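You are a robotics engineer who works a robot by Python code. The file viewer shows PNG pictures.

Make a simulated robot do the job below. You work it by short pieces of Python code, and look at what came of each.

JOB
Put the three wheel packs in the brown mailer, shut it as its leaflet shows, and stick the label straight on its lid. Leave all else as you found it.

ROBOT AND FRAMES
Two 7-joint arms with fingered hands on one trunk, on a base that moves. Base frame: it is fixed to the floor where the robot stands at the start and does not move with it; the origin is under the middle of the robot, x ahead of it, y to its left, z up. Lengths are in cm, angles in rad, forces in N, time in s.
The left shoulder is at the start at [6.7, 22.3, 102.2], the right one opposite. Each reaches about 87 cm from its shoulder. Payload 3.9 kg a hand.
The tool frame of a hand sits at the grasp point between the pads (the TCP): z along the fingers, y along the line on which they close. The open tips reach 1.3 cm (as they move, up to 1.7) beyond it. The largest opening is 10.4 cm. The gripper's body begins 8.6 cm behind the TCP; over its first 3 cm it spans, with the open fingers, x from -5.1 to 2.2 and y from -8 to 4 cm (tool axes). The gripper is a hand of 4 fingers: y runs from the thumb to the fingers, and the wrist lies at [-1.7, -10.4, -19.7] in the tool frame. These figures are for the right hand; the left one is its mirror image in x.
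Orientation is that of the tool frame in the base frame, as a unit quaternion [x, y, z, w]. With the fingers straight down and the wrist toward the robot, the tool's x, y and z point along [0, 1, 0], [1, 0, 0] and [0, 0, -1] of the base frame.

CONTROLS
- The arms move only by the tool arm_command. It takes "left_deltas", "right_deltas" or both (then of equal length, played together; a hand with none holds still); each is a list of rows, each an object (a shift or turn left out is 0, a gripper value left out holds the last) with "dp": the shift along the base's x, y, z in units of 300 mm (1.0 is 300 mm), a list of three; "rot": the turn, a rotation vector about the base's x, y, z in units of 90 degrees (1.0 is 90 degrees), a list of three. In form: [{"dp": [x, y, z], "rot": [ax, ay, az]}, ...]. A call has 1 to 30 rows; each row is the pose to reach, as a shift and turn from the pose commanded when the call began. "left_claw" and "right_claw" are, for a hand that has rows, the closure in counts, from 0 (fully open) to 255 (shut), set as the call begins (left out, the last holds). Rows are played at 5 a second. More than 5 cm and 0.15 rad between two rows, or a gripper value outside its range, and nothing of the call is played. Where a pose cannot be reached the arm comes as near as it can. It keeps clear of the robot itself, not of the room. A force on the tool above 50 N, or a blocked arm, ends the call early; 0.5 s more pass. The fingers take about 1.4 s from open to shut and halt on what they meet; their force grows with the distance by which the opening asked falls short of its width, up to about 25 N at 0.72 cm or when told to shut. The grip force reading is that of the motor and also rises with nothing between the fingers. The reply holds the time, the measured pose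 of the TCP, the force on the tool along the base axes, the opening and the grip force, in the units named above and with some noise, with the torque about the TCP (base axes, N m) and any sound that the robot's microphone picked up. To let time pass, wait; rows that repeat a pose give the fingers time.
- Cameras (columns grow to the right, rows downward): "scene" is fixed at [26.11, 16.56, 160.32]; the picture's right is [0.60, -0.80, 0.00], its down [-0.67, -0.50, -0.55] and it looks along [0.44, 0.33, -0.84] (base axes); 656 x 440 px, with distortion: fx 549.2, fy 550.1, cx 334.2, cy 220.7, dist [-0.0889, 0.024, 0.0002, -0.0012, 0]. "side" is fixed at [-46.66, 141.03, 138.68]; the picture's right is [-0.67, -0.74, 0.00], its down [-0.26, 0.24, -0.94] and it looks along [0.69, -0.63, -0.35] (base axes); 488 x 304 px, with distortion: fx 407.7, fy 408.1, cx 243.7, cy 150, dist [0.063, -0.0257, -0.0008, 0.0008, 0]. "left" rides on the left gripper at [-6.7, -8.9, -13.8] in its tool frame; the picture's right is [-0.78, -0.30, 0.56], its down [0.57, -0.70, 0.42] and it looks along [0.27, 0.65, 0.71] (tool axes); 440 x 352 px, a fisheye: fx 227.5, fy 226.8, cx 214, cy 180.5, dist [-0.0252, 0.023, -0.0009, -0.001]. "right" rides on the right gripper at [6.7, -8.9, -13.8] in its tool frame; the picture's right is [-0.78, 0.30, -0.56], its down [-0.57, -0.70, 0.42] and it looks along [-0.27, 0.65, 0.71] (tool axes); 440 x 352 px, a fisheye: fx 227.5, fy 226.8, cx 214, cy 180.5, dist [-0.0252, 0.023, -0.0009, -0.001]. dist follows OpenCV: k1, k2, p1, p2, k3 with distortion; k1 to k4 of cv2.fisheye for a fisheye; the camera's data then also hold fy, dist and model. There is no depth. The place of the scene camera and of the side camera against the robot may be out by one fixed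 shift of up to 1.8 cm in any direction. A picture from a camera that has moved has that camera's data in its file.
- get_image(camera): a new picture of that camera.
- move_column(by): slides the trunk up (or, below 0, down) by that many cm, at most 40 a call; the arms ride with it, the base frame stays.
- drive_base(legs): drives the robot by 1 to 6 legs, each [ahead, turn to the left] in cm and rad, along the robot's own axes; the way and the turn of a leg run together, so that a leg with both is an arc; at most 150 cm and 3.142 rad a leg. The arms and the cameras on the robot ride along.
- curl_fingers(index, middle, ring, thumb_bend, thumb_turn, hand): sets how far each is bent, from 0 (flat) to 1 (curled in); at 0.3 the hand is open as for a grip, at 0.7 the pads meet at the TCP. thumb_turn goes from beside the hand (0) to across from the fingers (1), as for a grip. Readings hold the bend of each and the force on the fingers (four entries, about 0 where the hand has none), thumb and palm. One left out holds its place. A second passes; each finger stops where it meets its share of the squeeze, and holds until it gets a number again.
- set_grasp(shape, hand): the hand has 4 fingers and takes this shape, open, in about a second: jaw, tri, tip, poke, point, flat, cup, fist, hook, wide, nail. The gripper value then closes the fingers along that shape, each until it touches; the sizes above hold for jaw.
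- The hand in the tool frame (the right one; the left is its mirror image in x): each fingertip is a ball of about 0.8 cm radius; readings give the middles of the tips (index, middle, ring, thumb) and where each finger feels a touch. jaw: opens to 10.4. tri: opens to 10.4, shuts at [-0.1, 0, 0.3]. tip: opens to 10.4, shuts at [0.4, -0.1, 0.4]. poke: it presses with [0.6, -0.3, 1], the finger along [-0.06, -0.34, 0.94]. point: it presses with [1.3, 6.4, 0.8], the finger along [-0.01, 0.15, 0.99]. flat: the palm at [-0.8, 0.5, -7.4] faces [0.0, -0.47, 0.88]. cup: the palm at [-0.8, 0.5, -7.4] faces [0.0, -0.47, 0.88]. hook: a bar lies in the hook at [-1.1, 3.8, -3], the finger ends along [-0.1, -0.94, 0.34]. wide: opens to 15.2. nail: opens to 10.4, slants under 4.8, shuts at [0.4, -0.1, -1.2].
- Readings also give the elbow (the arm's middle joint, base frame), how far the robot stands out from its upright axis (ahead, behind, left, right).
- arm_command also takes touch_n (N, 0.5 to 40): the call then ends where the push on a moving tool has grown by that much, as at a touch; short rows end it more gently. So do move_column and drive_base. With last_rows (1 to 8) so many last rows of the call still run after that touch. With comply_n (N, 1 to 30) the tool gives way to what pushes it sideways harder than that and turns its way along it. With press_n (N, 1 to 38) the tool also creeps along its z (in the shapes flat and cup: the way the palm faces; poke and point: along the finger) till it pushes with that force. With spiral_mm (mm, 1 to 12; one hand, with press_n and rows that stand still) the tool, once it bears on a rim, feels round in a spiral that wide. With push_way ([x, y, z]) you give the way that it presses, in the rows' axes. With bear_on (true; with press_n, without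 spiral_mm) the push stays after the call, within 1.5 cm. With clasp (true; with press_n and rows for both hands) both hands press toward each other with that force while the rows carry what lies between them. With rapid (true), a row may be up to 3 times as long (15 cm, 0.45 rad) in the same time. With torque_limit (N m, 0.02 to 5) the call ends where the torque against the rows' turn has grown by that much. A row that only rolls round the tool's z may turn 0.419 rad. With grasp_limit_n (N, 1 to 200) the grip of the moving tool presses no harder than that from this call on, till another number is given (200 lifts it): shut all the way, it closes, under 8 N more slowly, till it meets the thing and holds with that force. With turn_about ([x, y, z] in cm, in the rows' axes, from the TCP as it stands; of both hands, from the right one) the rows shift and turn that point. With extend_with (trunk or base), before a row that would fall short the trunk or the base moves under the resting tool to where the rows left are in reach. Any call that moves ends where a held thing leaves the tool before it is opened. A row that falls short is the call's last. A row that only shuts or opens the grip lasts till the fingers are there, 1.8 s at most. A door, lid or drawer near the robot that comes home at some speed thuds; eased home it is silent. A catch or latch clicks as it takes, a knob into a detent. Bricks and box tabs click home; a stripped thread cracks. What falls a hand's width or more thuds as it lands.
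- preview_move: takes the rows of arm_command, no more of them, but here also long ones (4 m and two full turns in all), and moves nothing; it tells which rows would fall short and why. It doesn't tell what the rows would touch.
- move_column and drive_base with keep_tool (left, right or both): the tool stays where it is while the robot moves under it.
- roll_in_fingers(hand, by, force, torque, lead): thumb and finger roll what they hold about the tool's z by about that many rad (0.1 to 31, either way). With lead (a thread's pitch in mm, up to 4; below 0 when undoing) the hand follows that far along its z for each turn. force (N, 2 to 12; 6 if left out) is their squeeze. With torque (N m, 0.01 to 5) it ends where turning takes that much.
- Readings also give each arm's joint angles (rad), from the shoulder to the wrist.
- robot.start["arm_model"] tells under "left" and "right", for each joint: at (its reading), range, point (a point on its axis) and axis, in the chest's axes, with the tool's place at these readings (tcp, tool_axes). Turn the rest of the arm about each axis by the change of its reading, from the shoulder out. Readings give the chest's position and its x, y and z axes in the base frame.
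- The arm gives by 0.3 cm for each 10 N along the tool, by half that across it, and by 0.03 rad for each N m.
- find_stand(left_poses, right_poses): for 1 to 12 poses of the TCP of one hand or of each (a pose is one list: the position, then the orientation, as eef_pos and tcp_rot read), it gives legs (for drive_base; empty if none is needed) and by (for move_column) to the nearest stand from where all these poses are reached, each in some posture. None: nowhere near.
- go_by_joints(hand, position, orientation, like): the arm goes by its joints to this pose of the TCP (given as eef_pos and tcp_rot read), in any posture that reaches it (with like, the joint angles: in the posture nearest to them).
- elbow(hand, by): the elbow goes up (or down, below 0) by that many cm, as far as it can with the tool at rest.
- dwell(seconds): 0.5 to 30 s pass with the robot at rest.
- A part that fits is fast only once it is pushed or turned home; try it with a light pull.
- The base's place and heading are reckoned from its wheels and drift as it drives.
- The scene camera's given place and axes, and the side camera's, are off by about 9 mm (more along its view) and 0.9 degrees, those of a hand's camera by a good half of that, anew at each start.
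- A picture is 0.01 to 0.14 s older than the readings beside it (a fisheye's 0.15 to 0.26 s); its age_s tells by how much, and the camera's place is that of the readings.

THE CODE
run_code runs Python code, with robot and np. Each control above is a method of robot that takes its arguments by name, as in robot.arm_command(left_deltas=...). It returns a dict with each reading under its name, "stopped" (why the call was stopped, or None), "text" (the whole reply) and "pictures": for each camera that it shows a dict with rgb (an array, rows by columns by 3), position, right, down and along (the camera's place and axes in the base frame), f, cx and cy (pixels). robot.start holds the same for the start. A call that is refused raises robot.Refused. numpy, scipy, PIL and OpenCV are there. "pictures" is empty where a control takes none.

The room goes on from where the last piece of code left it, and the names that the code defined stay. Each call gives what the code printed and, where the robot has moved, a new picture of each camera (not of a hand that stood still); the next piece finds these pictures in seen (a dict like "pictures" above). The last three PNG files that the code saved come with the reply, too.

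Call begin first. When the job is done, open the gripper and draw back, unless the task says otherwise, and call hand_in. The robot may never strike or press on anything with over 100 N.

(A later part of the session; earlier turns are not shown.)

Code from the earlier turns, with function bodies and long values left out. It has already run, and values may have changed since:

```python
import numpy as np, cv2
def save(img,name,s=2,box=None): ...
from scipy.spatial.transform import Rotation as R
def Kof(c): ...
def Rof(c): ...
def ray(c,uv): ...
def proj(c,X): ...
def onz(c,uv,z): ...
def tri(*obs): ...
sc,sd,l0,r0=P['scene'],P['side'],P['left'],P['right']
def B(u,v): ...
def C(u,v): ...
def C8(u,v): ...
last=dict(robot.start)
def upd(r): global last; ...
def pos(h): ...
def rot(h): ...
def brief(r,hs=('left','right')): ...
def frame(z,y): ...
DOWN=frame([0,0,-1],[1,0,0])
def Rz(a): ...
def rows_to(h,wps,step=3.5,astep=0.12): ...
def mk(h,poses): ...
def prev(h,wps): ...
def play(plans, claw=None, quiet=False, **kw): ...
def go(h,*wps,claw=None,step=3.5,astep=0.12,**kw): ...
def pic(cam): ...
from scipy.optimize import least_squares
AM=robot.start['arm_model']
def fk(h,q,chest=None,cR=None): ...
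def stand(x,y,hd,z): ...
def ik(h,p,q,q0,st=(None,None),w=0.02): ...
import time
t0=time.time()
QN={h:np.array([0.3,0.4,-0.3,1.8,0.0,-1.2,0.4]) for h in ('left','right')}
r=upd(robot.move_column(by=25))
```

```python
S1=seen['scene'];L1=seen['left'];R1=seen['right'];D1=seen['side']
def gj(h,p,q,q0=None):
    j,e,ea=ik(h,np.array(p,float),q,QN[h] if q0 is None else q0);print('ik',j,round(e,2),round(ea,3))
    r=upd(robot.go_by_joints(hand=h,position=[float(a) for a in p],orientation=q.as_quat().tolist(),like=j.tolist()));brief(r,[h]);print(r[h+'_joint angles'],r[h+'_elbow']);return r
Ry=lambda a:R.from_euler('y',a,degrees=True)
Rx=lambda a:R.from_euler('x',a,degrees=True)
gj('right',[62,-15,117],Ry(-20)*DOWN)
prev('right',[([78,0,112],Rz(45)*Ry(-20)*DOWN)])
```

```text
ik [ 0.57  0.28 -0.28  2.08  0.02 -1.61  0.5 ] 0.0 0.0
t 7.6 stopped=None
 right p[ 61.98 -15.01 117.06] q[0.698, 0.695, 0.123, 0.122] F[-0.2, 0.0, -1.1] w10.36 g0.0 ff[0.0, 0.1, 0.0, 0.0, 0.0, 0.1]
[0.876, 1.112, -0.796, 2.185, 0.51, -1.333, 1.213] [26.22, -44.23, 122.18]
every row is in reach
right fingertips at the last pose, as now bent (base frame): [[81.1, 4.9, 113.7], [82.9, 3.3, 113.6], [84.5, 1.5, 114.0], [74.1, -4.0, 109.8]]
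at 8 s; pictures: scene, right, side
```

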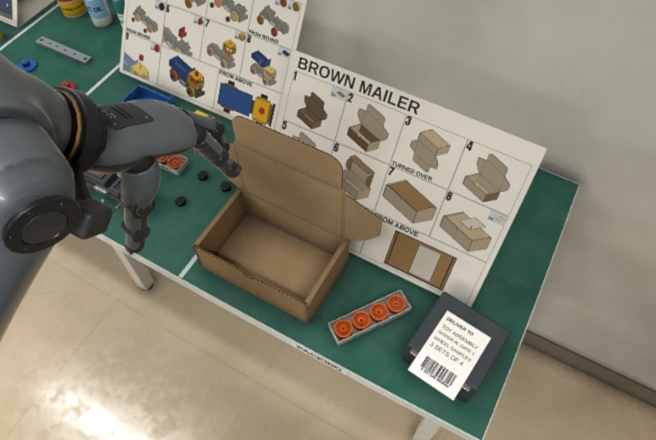

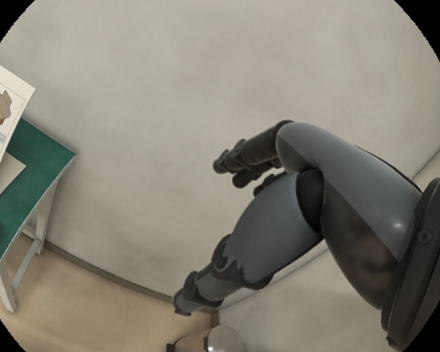

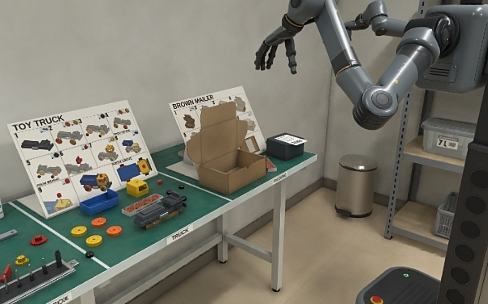

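```python
go('right',([78,0,110],Rz(50)*Ry(-15)*DOWN))
R2=pic('right');save(R2,'a.png',3)
print(R2['position'])
print('base',tri((R1,(42,337)),(L1,(423,283))), tri((R1,(40,316)),(L1,(402,283))))
print('bin',tri((L1,(432,55)),(D1,(358,161))))
```

```text
t 9.8 stopped=None
 right p[ 77.92  -0.17 109.89] q[0.335, 0.933, 0.121, 0.045] F[-0.5, -0.7, 0.7] w10.36 g0.0 ff[0.1, 0.0, 0.0, 0.0, 0.0, 0.0]
[ 65.    -5.24 120.96]
base (array([14.42, 11.91, 27.28]), [0.3, 0.3]) (array([19.  , 17.19, 12.98]), [0.05, 0.05])
bin (array([ 95.83, -93.11,  32.11]), [2.31, 2.31])
at 10 s; pictures: scene, right, side, a.png
```

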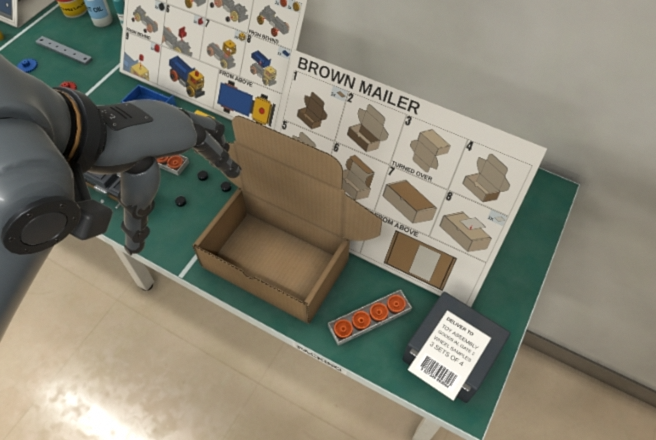

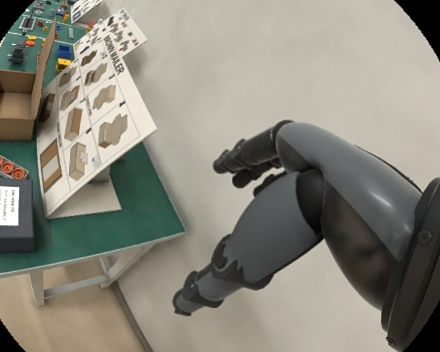

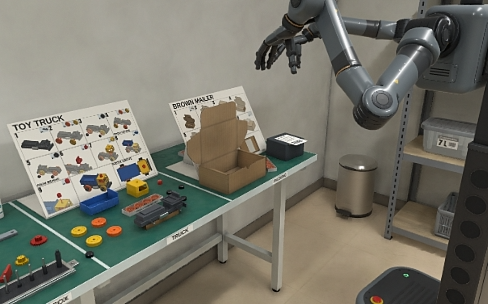

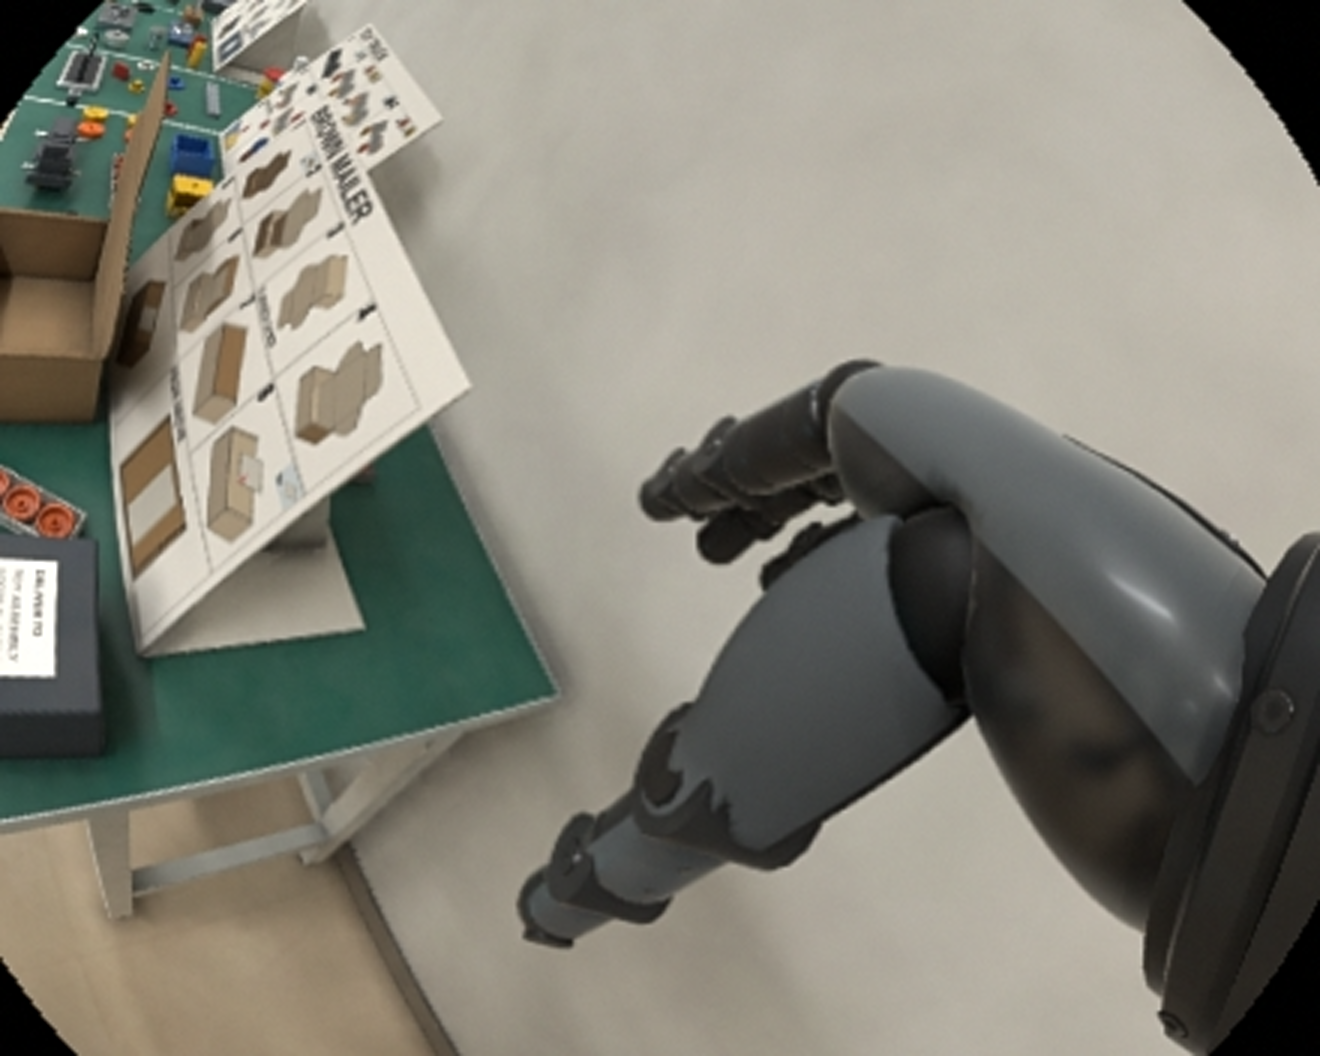

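```python
go('right',([76,-2,110],Rz(62)*Ry(-8)*DOWN))
r=upd(robot.drive_base(legs=[[15,0]]));brief(r);print(r['robot x, y, heading'],r['stands out'])
R3=pic('right');save(R3,'a.png',3);print(R3['position'])
```

```text
t 10.8 stopped=None
 right p[ 76.04  -1.78 110.1 ] q[0.243, 0.967, 0.07, 0.016] F[0.7, -0.3, -0.1] w10.36 g0.2 ff[0.1, 0.0, 0.0, 0.0, 0.0, 0.0]
t 12.8 stopped=None
 left p[ 55.6   44.66 116.72] q[0.709, 0.706, -0.001, 0.0] F[0.6, -0.5, 0.0] w10.37 g0.0 ff[0.0, 0.0, 0.0, 0.1, 0.1, 0.1]
 right p[ 90.84  -2.24 110.07] q[0.245, 0.967, 0.069, 0.015] F[0.4, -0.1, 0.6] w10.36 g0.0 ff[0.0, 0.0, 0.1, 0.1, 0.0, 0.0]
[14.91, -0.11, -0.007] [83.2, 23.5, 53.7, 32.6]
[ 79.81  -8.51 122.3 ]
at 13 s; pictures: scene, right, left, side, a.png
```

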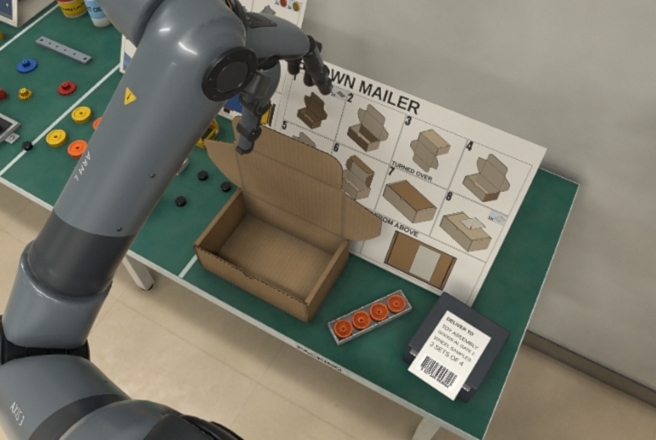

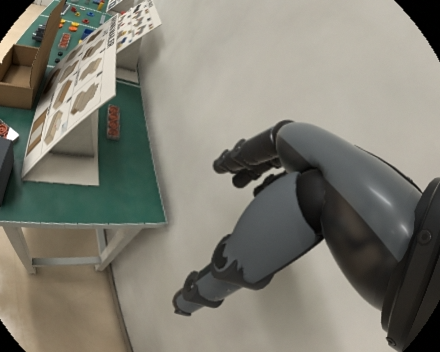

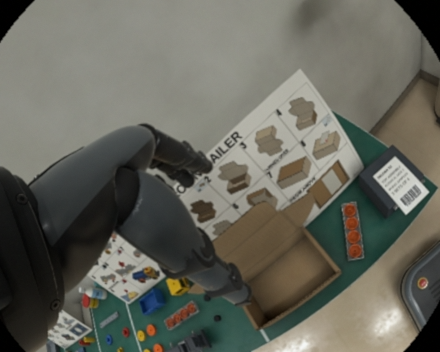

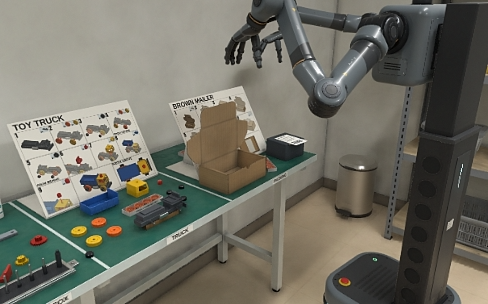

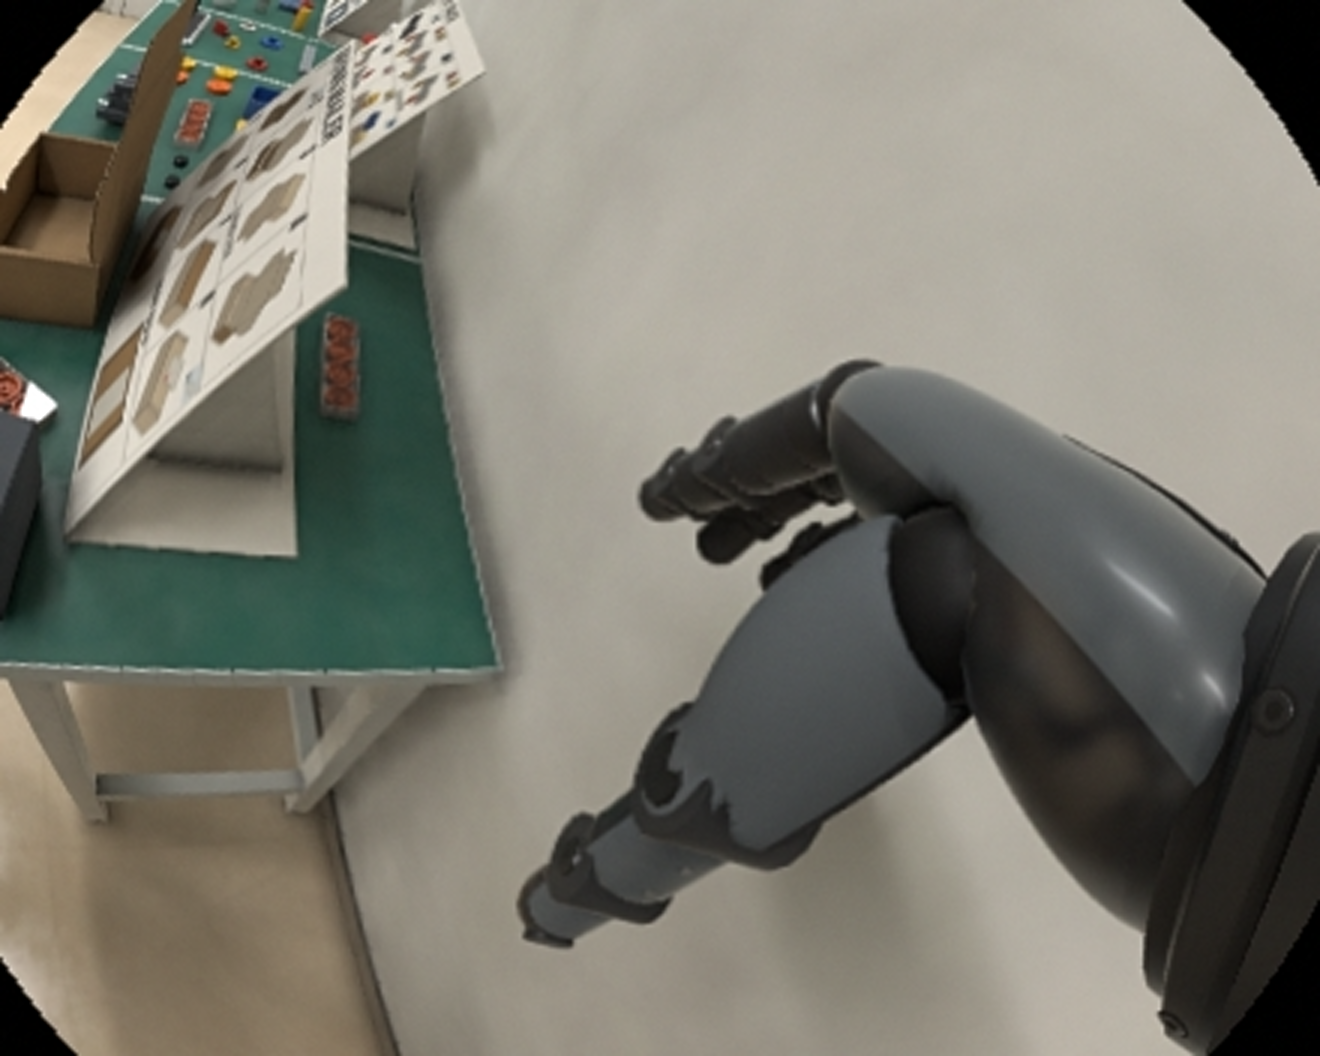

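```python
def U(u,v,s=3,o=(0,0)): return (o[0]+(u+.5)/s-.5,o[1]+(v+.5)/s-.5)
print('table back corner',tri((R3,U(500,668)),(R2,U(557,692)),(R1,(167.5,111.5)),(r0,U(614,180))))
print('base plate corner',tri((R3,U(297,555)),(R2,U(364,629)),(r0,U(476,195))))
print('leaf TR',tri((R3,U(347,285)),(R2,U(471,386)),(R1,(154,68))))
print('leaf BR',tri((R3,U(66,540)),(R2,U(139,655))))
print('strut',tri((R3,U(281,471)),(R2,U(325,546))))
print('table front corner',tri((R1,(102,255)),(r0,U(375,695))))
for p in [(322,413),(356,415),(359,319),(327,313)]: print(onz(R3,U(*p),77))
print(onz(R3,U(420,262),75.5),onz(R3,U(460,480),75.5))
save(R3,'a.png',10,(85,85,150,165))
```

```text
table back corner (array([106.03,  15.63,  74.54]), [0.91, 0.43, 0.48, 0.93])
base plate corner (array([87.43, 22.  , 75.37]), [0.43, 0.42, 0.74])
leaf TR (array([ 83.56,  21.76, 101.45]), [0.38, 0.18, 0.36])
leaf BR (array([68.57, 18.31, 76.02]), [0.15, 0.15])
strut (array([84.67, 28.53, 76.83]), [0.14, 0.14])
table front corner (array([51.6 ,  7.32, 75.17]), [0.06, 0.06])
[87.43 35.88 77.  ]
[90.72 36.78 77.  ]
[89.5  50.83 77.  ]
[85.88 50.17 77.  ]
[96.43 68.53 75.5 ] [102.25  33.55  75.5 ]
at 13 s; pictures: a.png
```

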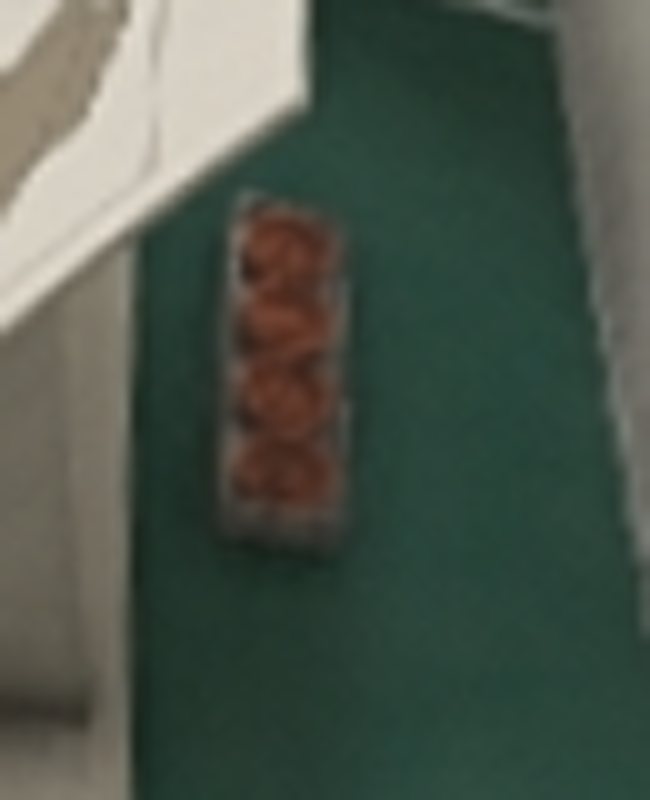

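```python
TU=np.array([np.cos(np.radians(8.5)),np.sin(np.radians(8.5)),0]);TV=np.array([-TU[1],TU[0],0]);TZ=np.array([0,0,1.])
go('left',([45,68,116],Ry(-10)*DOWN))
go('right',([62,-2,112],Rz(62)*DOWN),([55,20,104],Rz(45)*DOWN))
R4=pic('right');save(R4,'a.png',3)
print(last['right_joint angles'],last['right_elbow'],last['chest position'])
```

```text
t 15.0 stopped=None
 left p[ 45.17  67.85 115.86] q[0.705, 0.704, 0.063, 0.062] F[0.6, -1.4, -0.6] w10.37 g0.1 ff[0.0, 0.0, 0.0, 0.0, 0.0, 0.1]
t 18.9 stopped=None
 right p[ 54.97  19.92 103.98] q[0.381, 0.925, -0.001, 0.003] F[-0.5, 0.1, 0.4] w10.36 g0.1 ff[0.1, 0.0, 0.0, 0.0, 0.1, 0.0]
[1.218, 0.337, -1.323, 2.014, 0.663, -1.342, 1.126] [51.09, -23.27, 119.16] [14.52, -0.09, 127.13]
at 19 s; pictures: scene, right, left, side, a.png
```

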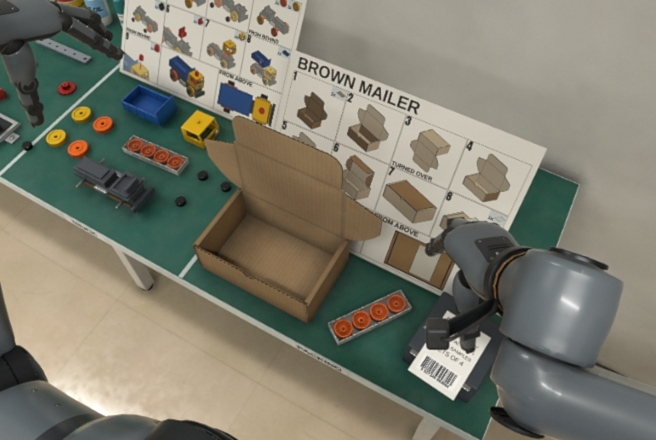

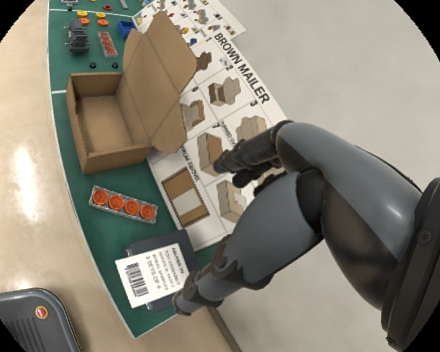

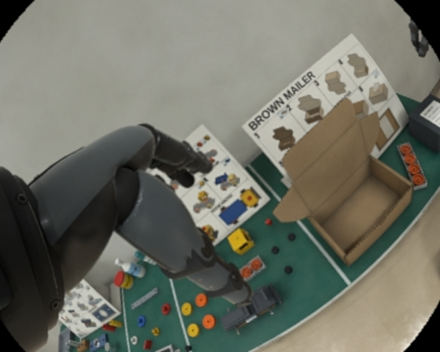

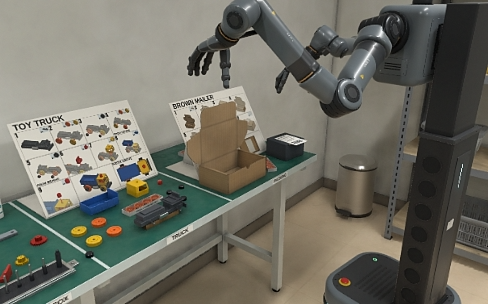

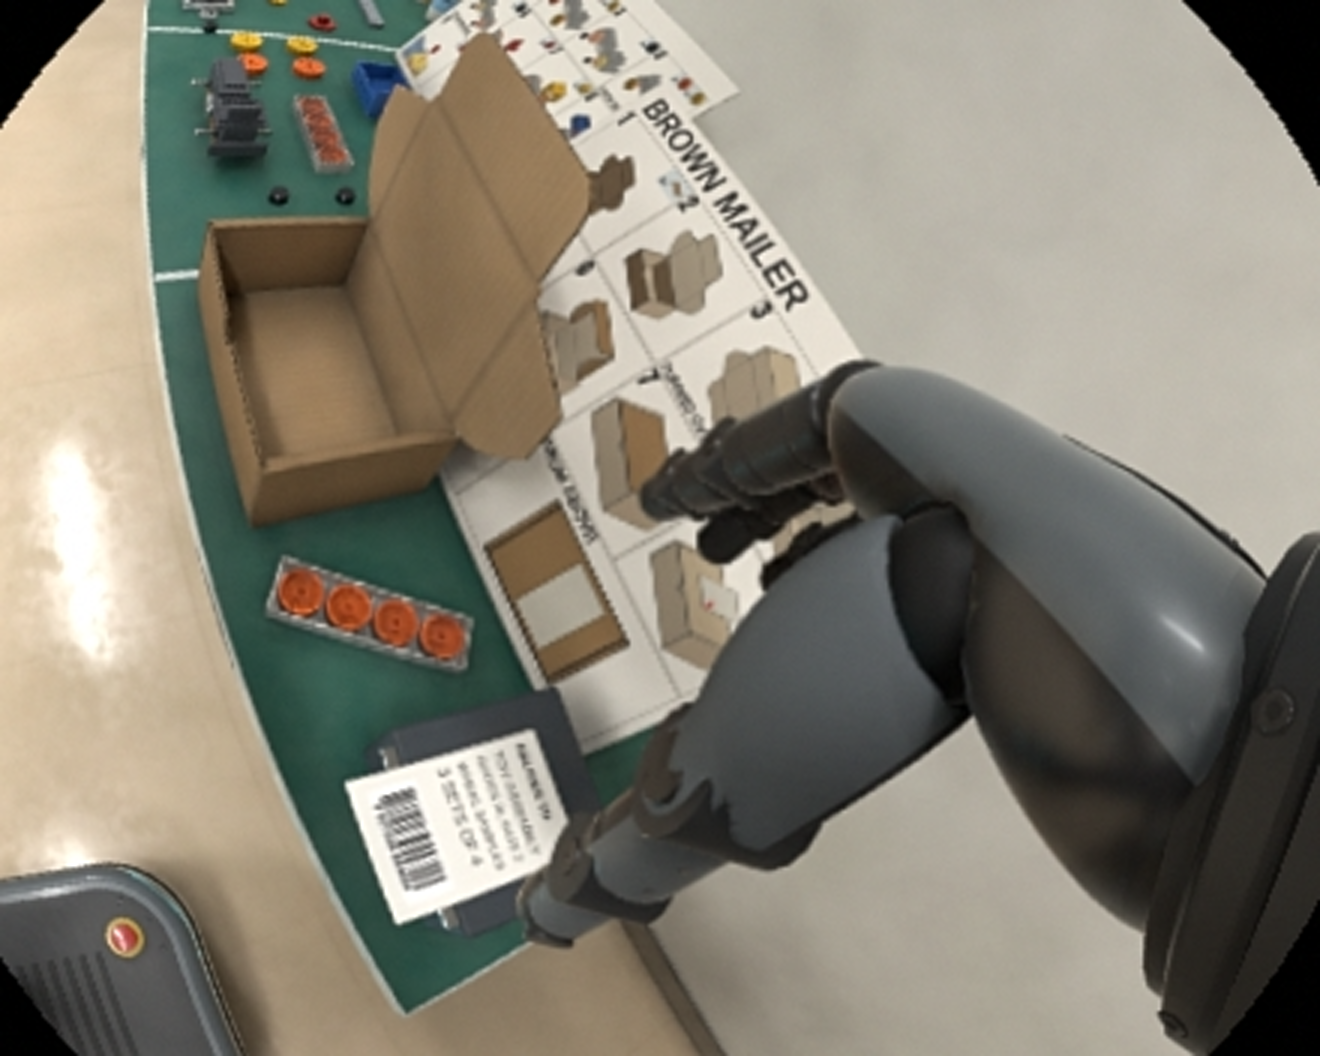

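```python
L4=pic('left');S4=pic('scene')
save(R4,'a.png',6,(50,0,220,230));save(L4,'b.png',6,(260,80,440,280));save(S4,'c.png',5,(180,100,430,360))
```

```text
at 19 s; pictures: a.png, b.png, c.png
```

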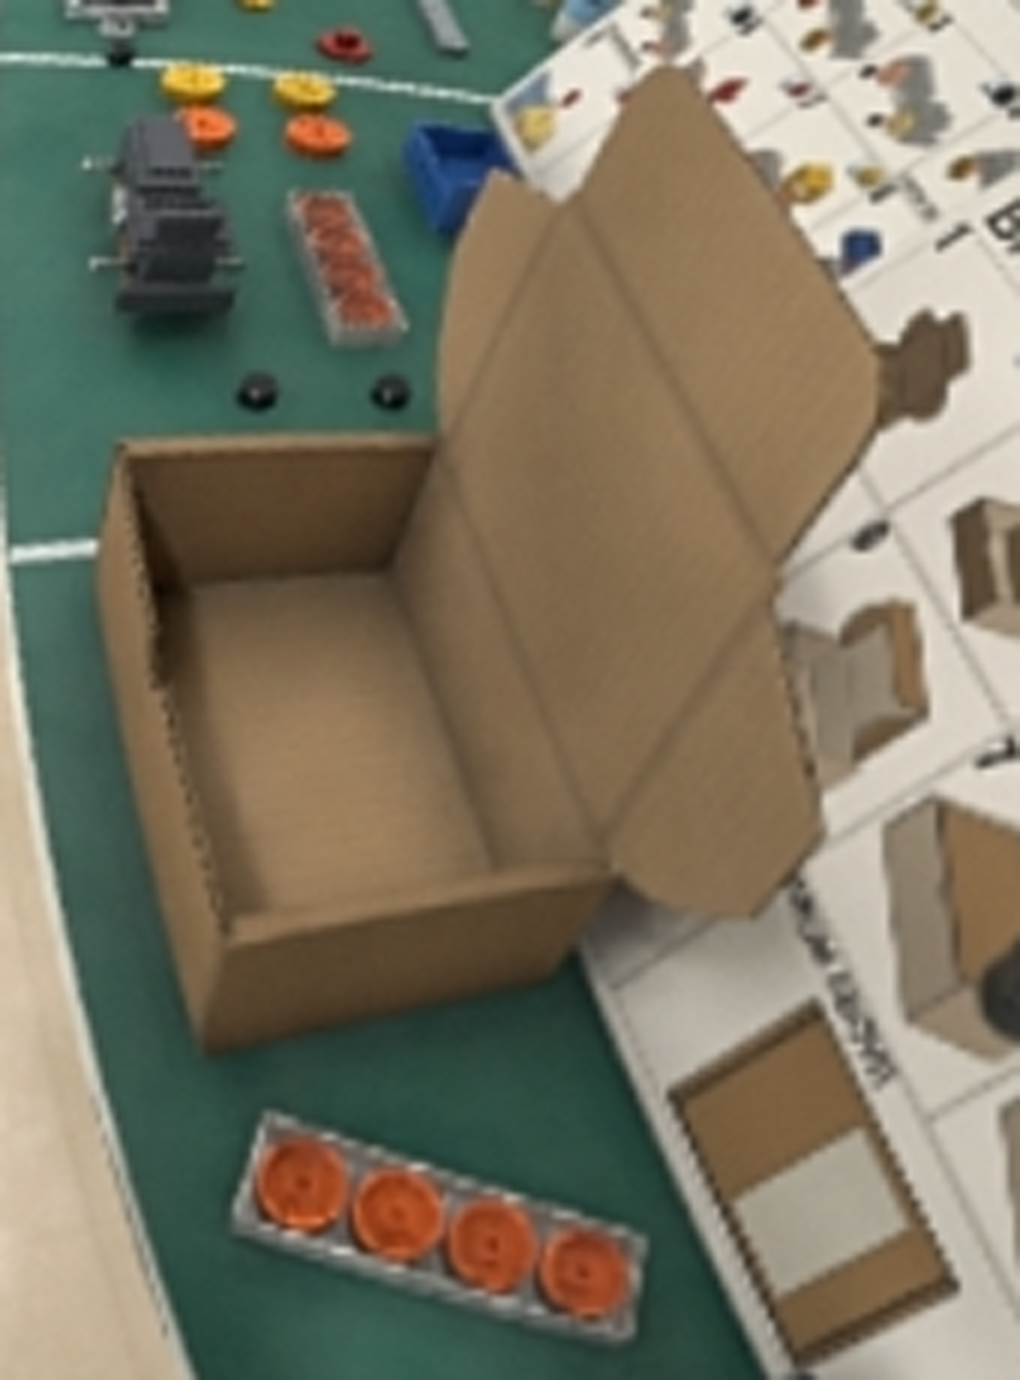

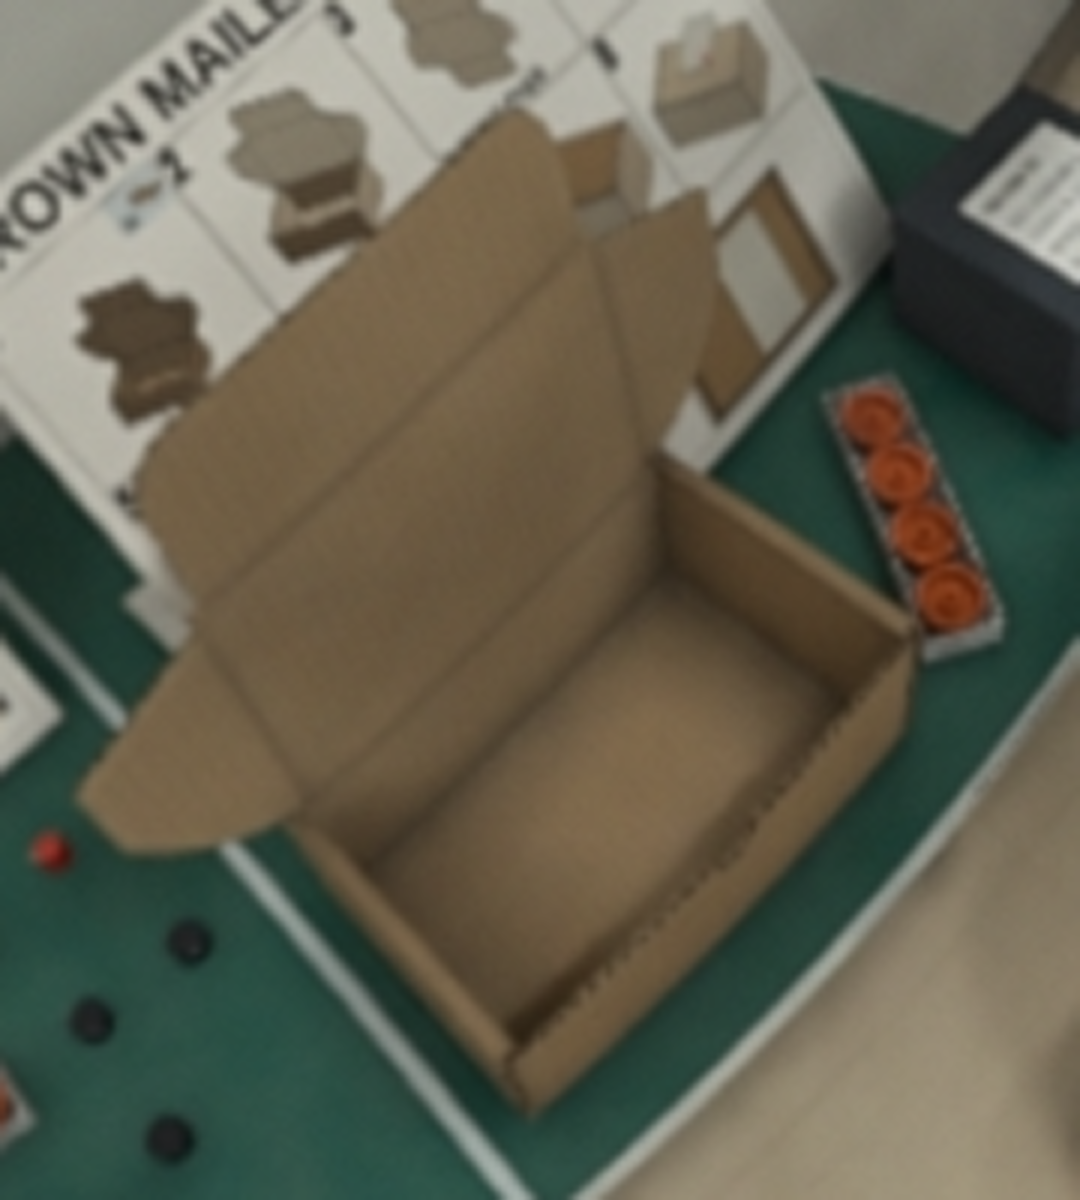

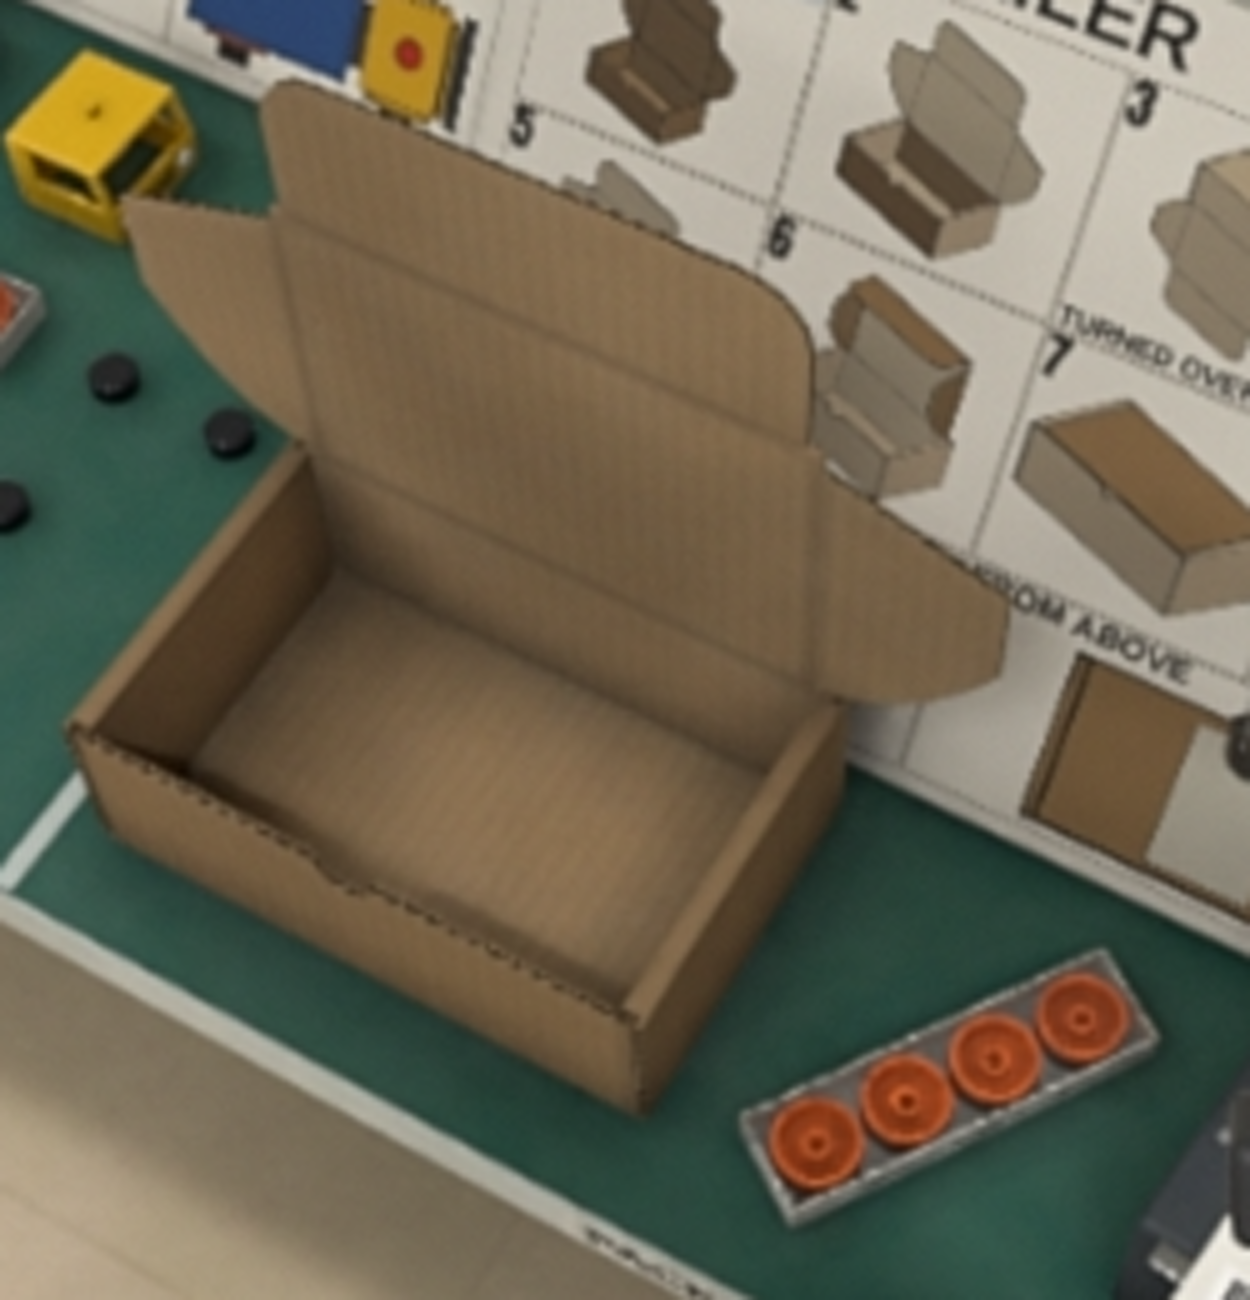

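```python
a=lambda u,v:(('R',R4),U(u,v,6,(50,0)))
b=lambda u,v:(('L',L4),U(u,v,6,(260,80)))
c=lambda u,v:(('S',S4),U(u,v,5,(180,100)))
d=lambda u,v:(('D',sd),C8(u,v))
e=lambda u,v:(('L',l0),U(u,v))
f=lambda u,v:(('R',r0),U(u,v))
g2=lambda u,v:(('R',R2),U(u,v))
g3=lambda u,v:(('R',R3),U(u,v))
g4=lambda u,v:(('R',R4),U(u,v))
s4=lambda u,v:(('S',sc),B(u,v))
OBS={
'FRt':[a(226,948),b(917,630),c(640,1022),d(927,537),e(795,468)],
'FRb':[a(205,1053),c(643,1113),d(924,688),e(843,540)],
'FLt':[a(119,445),b(503,1068),c(68,727),d(629,676)],
'FLb':[b(531,1116),c(107,830),d(627,838)],
'BRb':[a(553,972),c(845,790),g2(95,420),g3(95,326)],
'BLt':[b(283,828),c(298,447),d(395,608)],
'BRt':[a(612,877),b(663,447),c(843,705),e(660,349)],
'lidTL':[a(568,203),b(201,613),c(277,212),d(410,315)],
'lidTR':[a(772,575),b(585,237),c(812,447),d(694,228),e(490,212)],
'earR1':[a(822,833),b(704,188),c(1009,597),d(778,252)],
'earR2':[a(753,915),c(1000,672),b(716,265)],
'earL1':[a(497,172),b(75,797),c(121,201),d(296,415)],
'earL2':[b(125,850),c(143,272),d(300,508)],
'w1':[a(302,1184),b(950,599),c(816,1143),e(892,441)],
'w2':[a(397,1213),b(923,536),c(906,1100),e(883,395),f(46,320)],
'w3':[a(491,1243),b(897,475),c(994,1059),e(876,353),f(104,302)],
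'w4':[a(583,1271),b(872,417),c(1082,1019),e(870,315),f(160,287)],
'cap1':[a(258,392),b(169,1139),c(5,505),],
'cap2':[a(390,392),b(190,942),c(229,432),d(250,775)],
'labFL':[g4(345,782),s4(913,1080),f(116,419),e(1066,239)],
'labFR':[g4(396,923),s4(1097,1201),f(268,535),e(1154,168)],
'labBL':[g4(532,729),s4(1070,841),f(294,265),e(922,163),g2(57,561),b(960,209)],
'labBR':[s4(1247,952),f(421,352),e(1010,106),g2(55,676)],
'tabFR':[g4(407,1012),f(375,695),e(1224,222),(('R',R1),(102,255)),(('D',sd),C8(1333,514))],
'tabBR':[g3(500,668),g2(557,692),f(614,180),(('S',sc),(578,184))],
'leafTR':[g3(347,285),g2(471,386),(('R',R1),(154,68)),(('S',sc),(546.5,148.5)),(('L',L1),(266,50)),(('L',L4),(352,34))],
'plate':[g3(297,555),g2(364,629),f(476,195)],
}
CAL={k:np.zeros(6) for k in 'RLSD'}
def cor(k,c,x=None):
    x=CAL[k] if x is None else x
    M=Rof(c);M2=R.from_rotvec(x[3:]).as_matrix()@M
    o=dict(c);o['position']=np.array(c['position'])+x[:3]@M;o['right'],o['down'],o['along']=M2;return o
names=list(OBS);X0=np.array([tri(*[(cc[1],uv) for cc,uv in OBS[n]])[0] for n in names])
def res(x):
    cal={k:x[6*i:6*i+6] for i,k in enumerate('RLSD')};X=x[24:].reshape(-1,3);o=[]
    cache={}
    for n,p in zip(names,X):
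        for (k,cc),uv in OBS[n]:
            if id(cc) not in cache: cache[id(cc)]=cor(k,cc,cal[k])
            o+=list((proj(cache[id(cc)],p)[0]-uv)/0.8)
    for k in 'RLSD':
        s=(0.3,0.005) if k in 'RL' else (1.0,0.01)
        o+=list(cal[k][:3]/s[0])+list(cal[k][3:]/s[1])
    return np.array(o)
s=least_squares(res,np.r_[np.zeros(24),X0.ravel()],loss='soft_l1',x_scale=np.r_[np.tile([1,1,1,.01,.01,.01],4),np.ones(X0.size)])
print(np.sqrt(np.mean(s.fun**2)))
for i,k in enumerate('RLSD'): CAL[k]=s.x[6*i:6*i+6];print(k,CAL[k][:3],np.degrees(CAL[k][3:]))
PT=dict(zip(names,s.x[24:].reshape(-1,3)))
for n in names: print(n,PT[n],[round(float(np.linalg.norm(proj(cor(k,cc),PT[n])[0]-uv)),1) for (k,cc),uv in OBS[n]])
```

```text
1.079946009845831
R [ 0.21 -0.09  0.7 ] [ 0.27 -0.25 -0.46]
L [-0.23 -0.08 -0.25] [-0.19  0.01 -0.52]
S [ 0.9   1.36 -0.41] [ 0.18 -0.18  0.35]
D [0.21 0.47 0.3 ] [ 0.14 -0.33  0.07]
FRt [51.21 39.   82.43] [0.2, 0.2, 1.4, 0.5, 1.2]
FRb [51.28 39.25 75.06] [0.2, 0.5, 0.4, 0.6]
FLt [48.06 60.38 82.84] [0.4, 0.4, 0.1, 0.7]
FLb [47.98 60.45 75.69] [0.4, 0.4, 0.5]
BRb [64.67 40.92 75.93] [0.5, 0.6, 0.2, 0.8]
BLt [61.26 62.45 82.33] [1.0, 0.5, 0.5]
BRt [64.3  40.9  82.56] [0.4, 1.1, 0.4, 0.7]
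lidTL [61.38 60.82 95.59] [0.8, 0.5, 0.6, 0.1]
lidTR [64.08 42.34 95.65] [0.4, 0.4, 0.4, 0.9, 0.4]
earR1 [65.06 35.76 92.72] [0.2, 0.3, 0.2, 0.2]
earR2 [65.08 35.71 88.61] [0.2, 0.2, 0.4]
earL1 [60.52 67.5  92.68] [0.8, 0.4, 1.4, 0.6]
earL2 [60.46 67.57 88.74] [0.3, 0.1, 0.2]
w1 [53.58 33.86 76.3 ] [0.2, 0.1, 0.2, 0.2]
w2 [56.58 32.45 76.18] [0.1, 0.1, 0.1, 0.4, 0.4]
w3 [59.54 30.96 76.19] [0.1, 0.1, 0.3, 0.1, 0.2]
w4 [62.47 29.43 76.23] [0.4, 0.3, 0.3, 0.3, 0.3]
cap1 [55.56 73.46 75.65] [0.2, 0.2, 0.1]
cap2 [62.96 68.96 75.99] [11.7, 0.3, 0.9, 0.7]
labFL [52.02 21.19 82.63] [0.0, 0.2, 0.1, 0.1]
labFR [52.18 13.62 82.63] [0.4, 0.5, 0.3, 0.5]
labBL [63.38 21.46 82.7 ] [0.4, 0.2, 0.2, 0.2, 0.3, 0.2]
labBR [63.52 13.83 82.66] [0.3, 0.6, 1.0, 0.1]
tabFR [52.14  6.92 75.02] [0.4, 0.3, 0.3, 0.5, 0.2]
tabBR [106.06  14.94  74.96] [1.3, 0.8, 1.4, 0.2]
leafTR [ 84.08  21.25 101.52] [0.1, 1.4, 0.3, 0.8, 1.7, 1.2]
plate [88.05 21.75 75.51] [0.5, 0.9, 0.5]
at 19 s; pictures: none, as the robot has not moved
```

```python
def pic(cam):
    r=robot.get_image(camera=cam);upd(r);return cor({'right':'R','left':'L','scene':'S','side':'D'}[cam],r['pictures'][cam])
def claw(h,c,n=3,**kw):
    r=upd(robot.arm_command(**{h+'_deltas':[{}]*n,h+'_claw':int(c)},**kw));return r
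Q1=Rz(63.5)*DOWN
go('right',([52.5,31.5,97],Q1))
for cc in (255,200,160,130,105):
    r=claw('right',cc);print(cc,r['right_gripper_width'],r['right_bend'],r['right_fingertips'],r['right_gripper_force'])
go('right',([54.5,32.5,85],Q1),touch_n=4)
R5=pic('right');save(R5,'a.png',3)
```

```text
t 20.2 stopped=None
 right p[52.44 31.35 97.02] q[0.233, 0.972, 0.001, 0.0] F[0.0, 0.0, 0.6] w10.36 g0.1 ff[0.1, 0.1, 0.1, 0.0, 0.1, 0.1]
255 0.0 [0.71, 0.71, 0.71, 0.72, 1.0] [[0.69, 0.31, 0.44], [-1.04, 0.26, 0.3], [-2.97, 0.39, 0.1], [-0.12, -0.34, 0.14]] 24.7
200 1.9 [0.61, 0.61, 0.61, 0.64, 1.0] [[0.76, 1.9, 0.42], [-1.11, 1.93, 0.34], [-3.12, 2.0, -0.01], [-0.02, -2.01, 0.3]] 0.0
160 3.62 [0.55, 0.55, 0.55, 0.56, 1.0] [[0.87, 2.71, 0.42], [-1.09, 2.71, 0.45], [-3.2, 2.82, -0.03], [0.0, -2.88, 0.32]] 0.0
130 4.8 [0.5, 0.5, 0.5, 0.52, 1.0] [[0.99, 3.31, 0.43], [-1.07, 3.31, 0.28], [-3.23, 3.28, 0.04], [-0.02, -3.39, 0.25]] 0.0
105 6.19 [0.47, 0.47, 0.47, 0.46, 1.0] [[0.99, 3.82, 0.42], [-1.09, 3.81, 0.43], [-3.28, 3.83, -0.02], [0.03, -3.92, 0.24]] 0.1
t 35.4 stopped=None
 right p[54.57 32.7  85.  ] q[0.228, 0.974, 0.002, 0.0] F[0.0, 0.8, 0.3] w6.19 g0.1 ff[0.1, 0.0, 0.1, 0.0, 0.0, 0.0]
at 35 s; pictures: scene, right, side, a.png
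```

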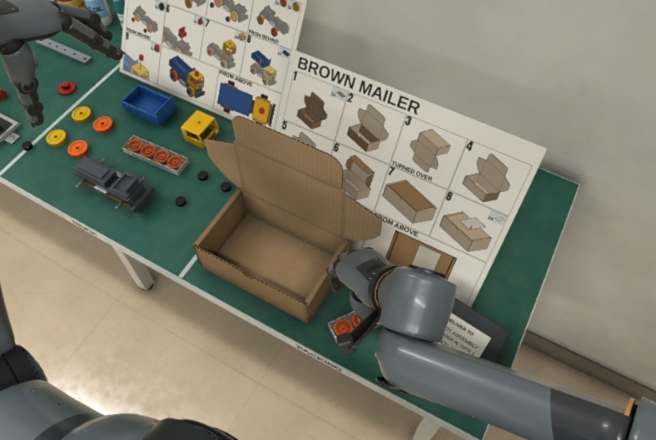

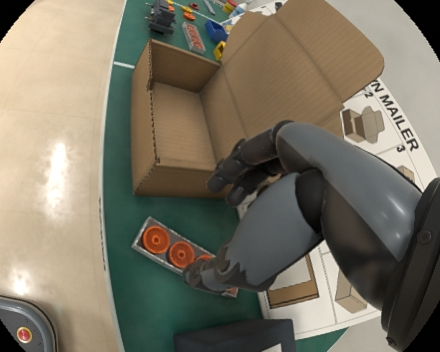

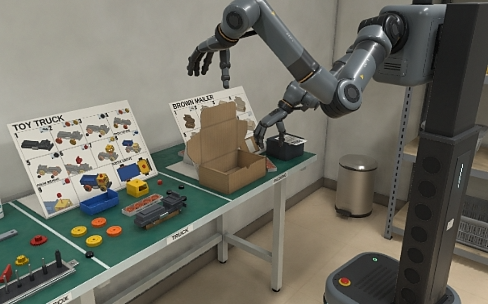

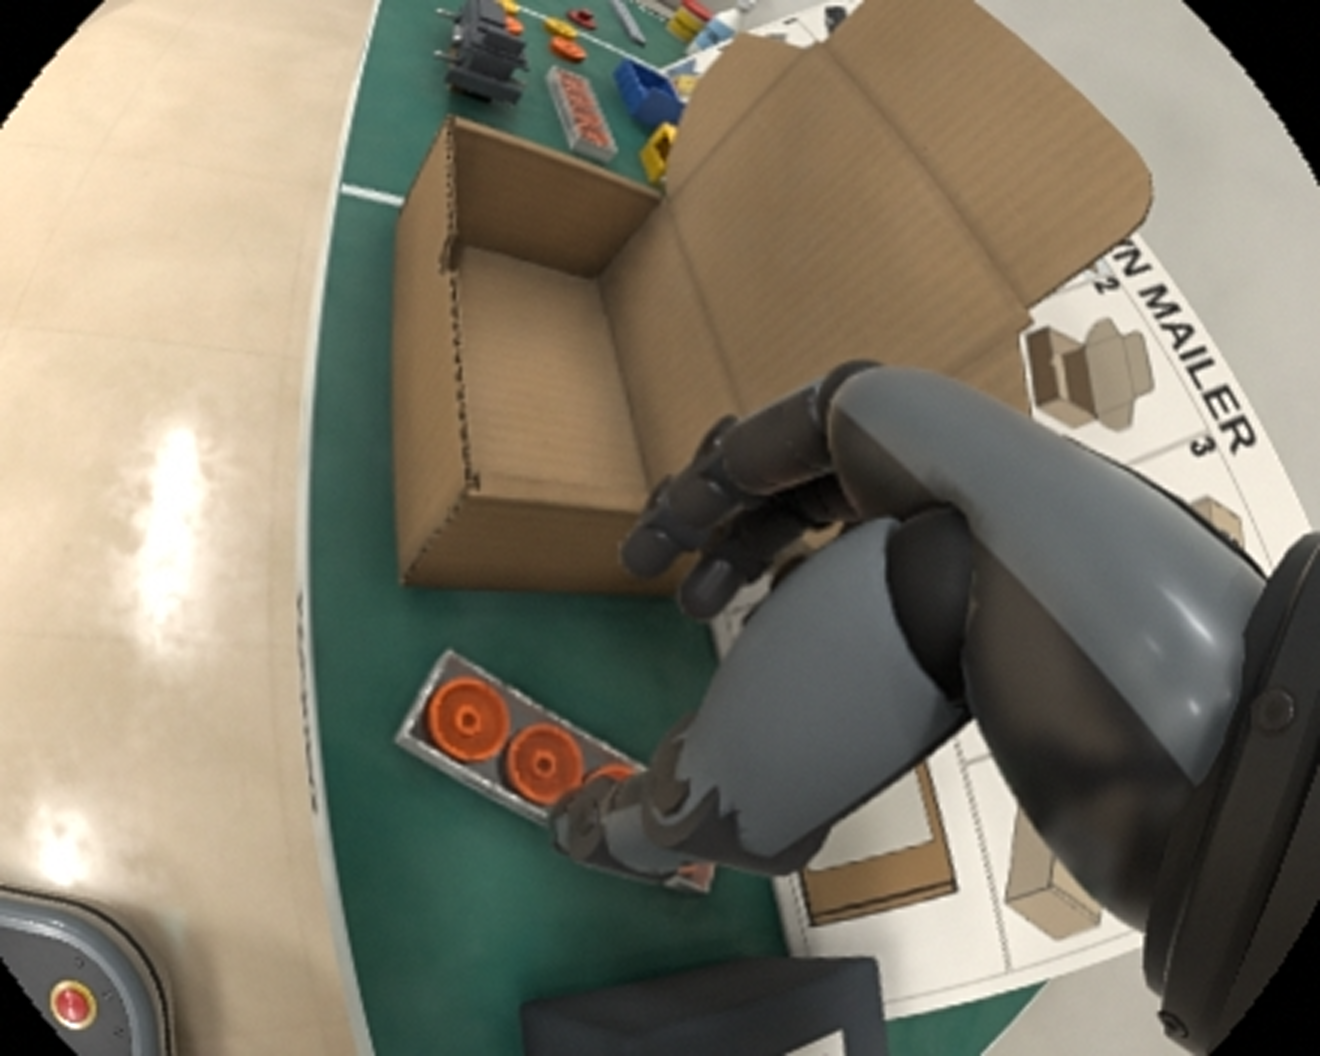

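```python
print(onz(R5,U(468,719),76.25),onz(R5,U(543,764),76.25),[onz(R5,U(*p),76.3) for p in [(448,650),(397,738)]])
print(proj(R5,[pos('right')+rot('right').apply(t) for t in last['right_fingertips']])*3+1)
go('right',([56.7,32.3,79],Q1),touch_n=4,step=1.5)
r=go('right',([56.7,32.3,75.8],Q1),touch_n=3,step=0.25)
print(r['text'])
```

```text
[53.3  33.7  76.25] [56.16 32.23 76.25] [array([52.54, 36.15, 76.3 ]), array([50.72, 32.77, 76.3 ])]
[[642.98 558.61]
 [698.76 598.81]
 [763.33 631.75]
 [581.69 828.06]]
t 38.3 stopped=None
 right p[56.82 32.3  79.14] q[0.23, 0.973, -0.002, -0.003] F[0.5, 0.7, -0.8] w6.19 g0.1 ff[0.0, 0.0, 0.0, 0.0, 0.0, 0.1]
t 38.9 stopped=None
 right p[56.78 32.24 78.83] q[0.23, 0.973, -0.002, -0.003] F[0.2, 0.1, 0.2] w6.19 g0.0 ff[0.0, 0.1, 0.0, 0.0, 0.0, 0.0]
  !! right off by 3.03 cm 0.007 rad
t: 38.9
left_eef_pos: [45.18, 67.9, 115.82]
left_tcp_rot: [0.705, 0.704, 0.063, 0.062]
left_wrist_force: [0.2, 0.2, -0.3]
left_wrist_torque: [0.01, 0.01, -0.01]
left_gripper_width: 10.37
left_gripper_force: 0.1
left_shape: jaw
left_bend: [0.3, 0.3, 0.3, 0.3, 0.98]
left_finger forces: [0.0, 0.1, 0.0, 0.1, 0.1, 0.0]
left_fingertips: [[-1.17, 5.93, 0.29], [1.2, 6.05, 0.36], [3.51, 6.06, 0.03], [-0.05, -5.97, 0.11]]
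left_joint angles: [-0.274, 0.89, 1.225, 1.785, 1.342, -1.702, -0.468]
left_elbow: [16.09, 46.25, 111.92]
right_eef_pos: [56.78, 32.24, 78.83]
right_tcp_rot: [0.23, 0.973, -0.002, -0.003]
right_wrist_force: [0.2, 0.1, 0.2]
right_wrist_torque: [0.03, 0.01, 0.01]
right_gripper_width: 6.19
right_gripper_force: 0.0
right_shape: jaw
right_bend: [0.47, 0.47, 0.47, 0.46, 1.0]
right_finger forces: [0.0, 0.1, 0.0, 0.0, 0.0, 0.0]
right_fingertips: [[0.99, 3.82, 0.42], [-1.09, 3.81, 0.43], [-3.28, 3.83, -0.02], [0.03, -3.92, 0.24]]
right_joint angles: [1.145, -0.253, -1.794, 0.918, 0.777, -0.524, 0.799]
right_elbow: [44.16, -8.21, 113.17]
right hand out of reach, approached as far as the arm can: row 2 (row 2: the arm would meet the robot's body; short by 0.3 cm and 0.0 rad)
right joints allow a turn about the tool's z of: [0.0, 0.0]
trunk travel left (down, up): [-72.5, 21.5]
robot x, y, heading: [14.9, -0.11, -0.007]
stands out: [48.7, 23.5, 74.3, 30.3]
chest position: [14.71, -0.05, 127.13]
chest axes: [[1.0, -0.0044, -0.0001], [0.0044, 1.0, -0.0004], [0.0001, 0.0004, 1.0]]
at 39 s; pictures: scene, right, side
```

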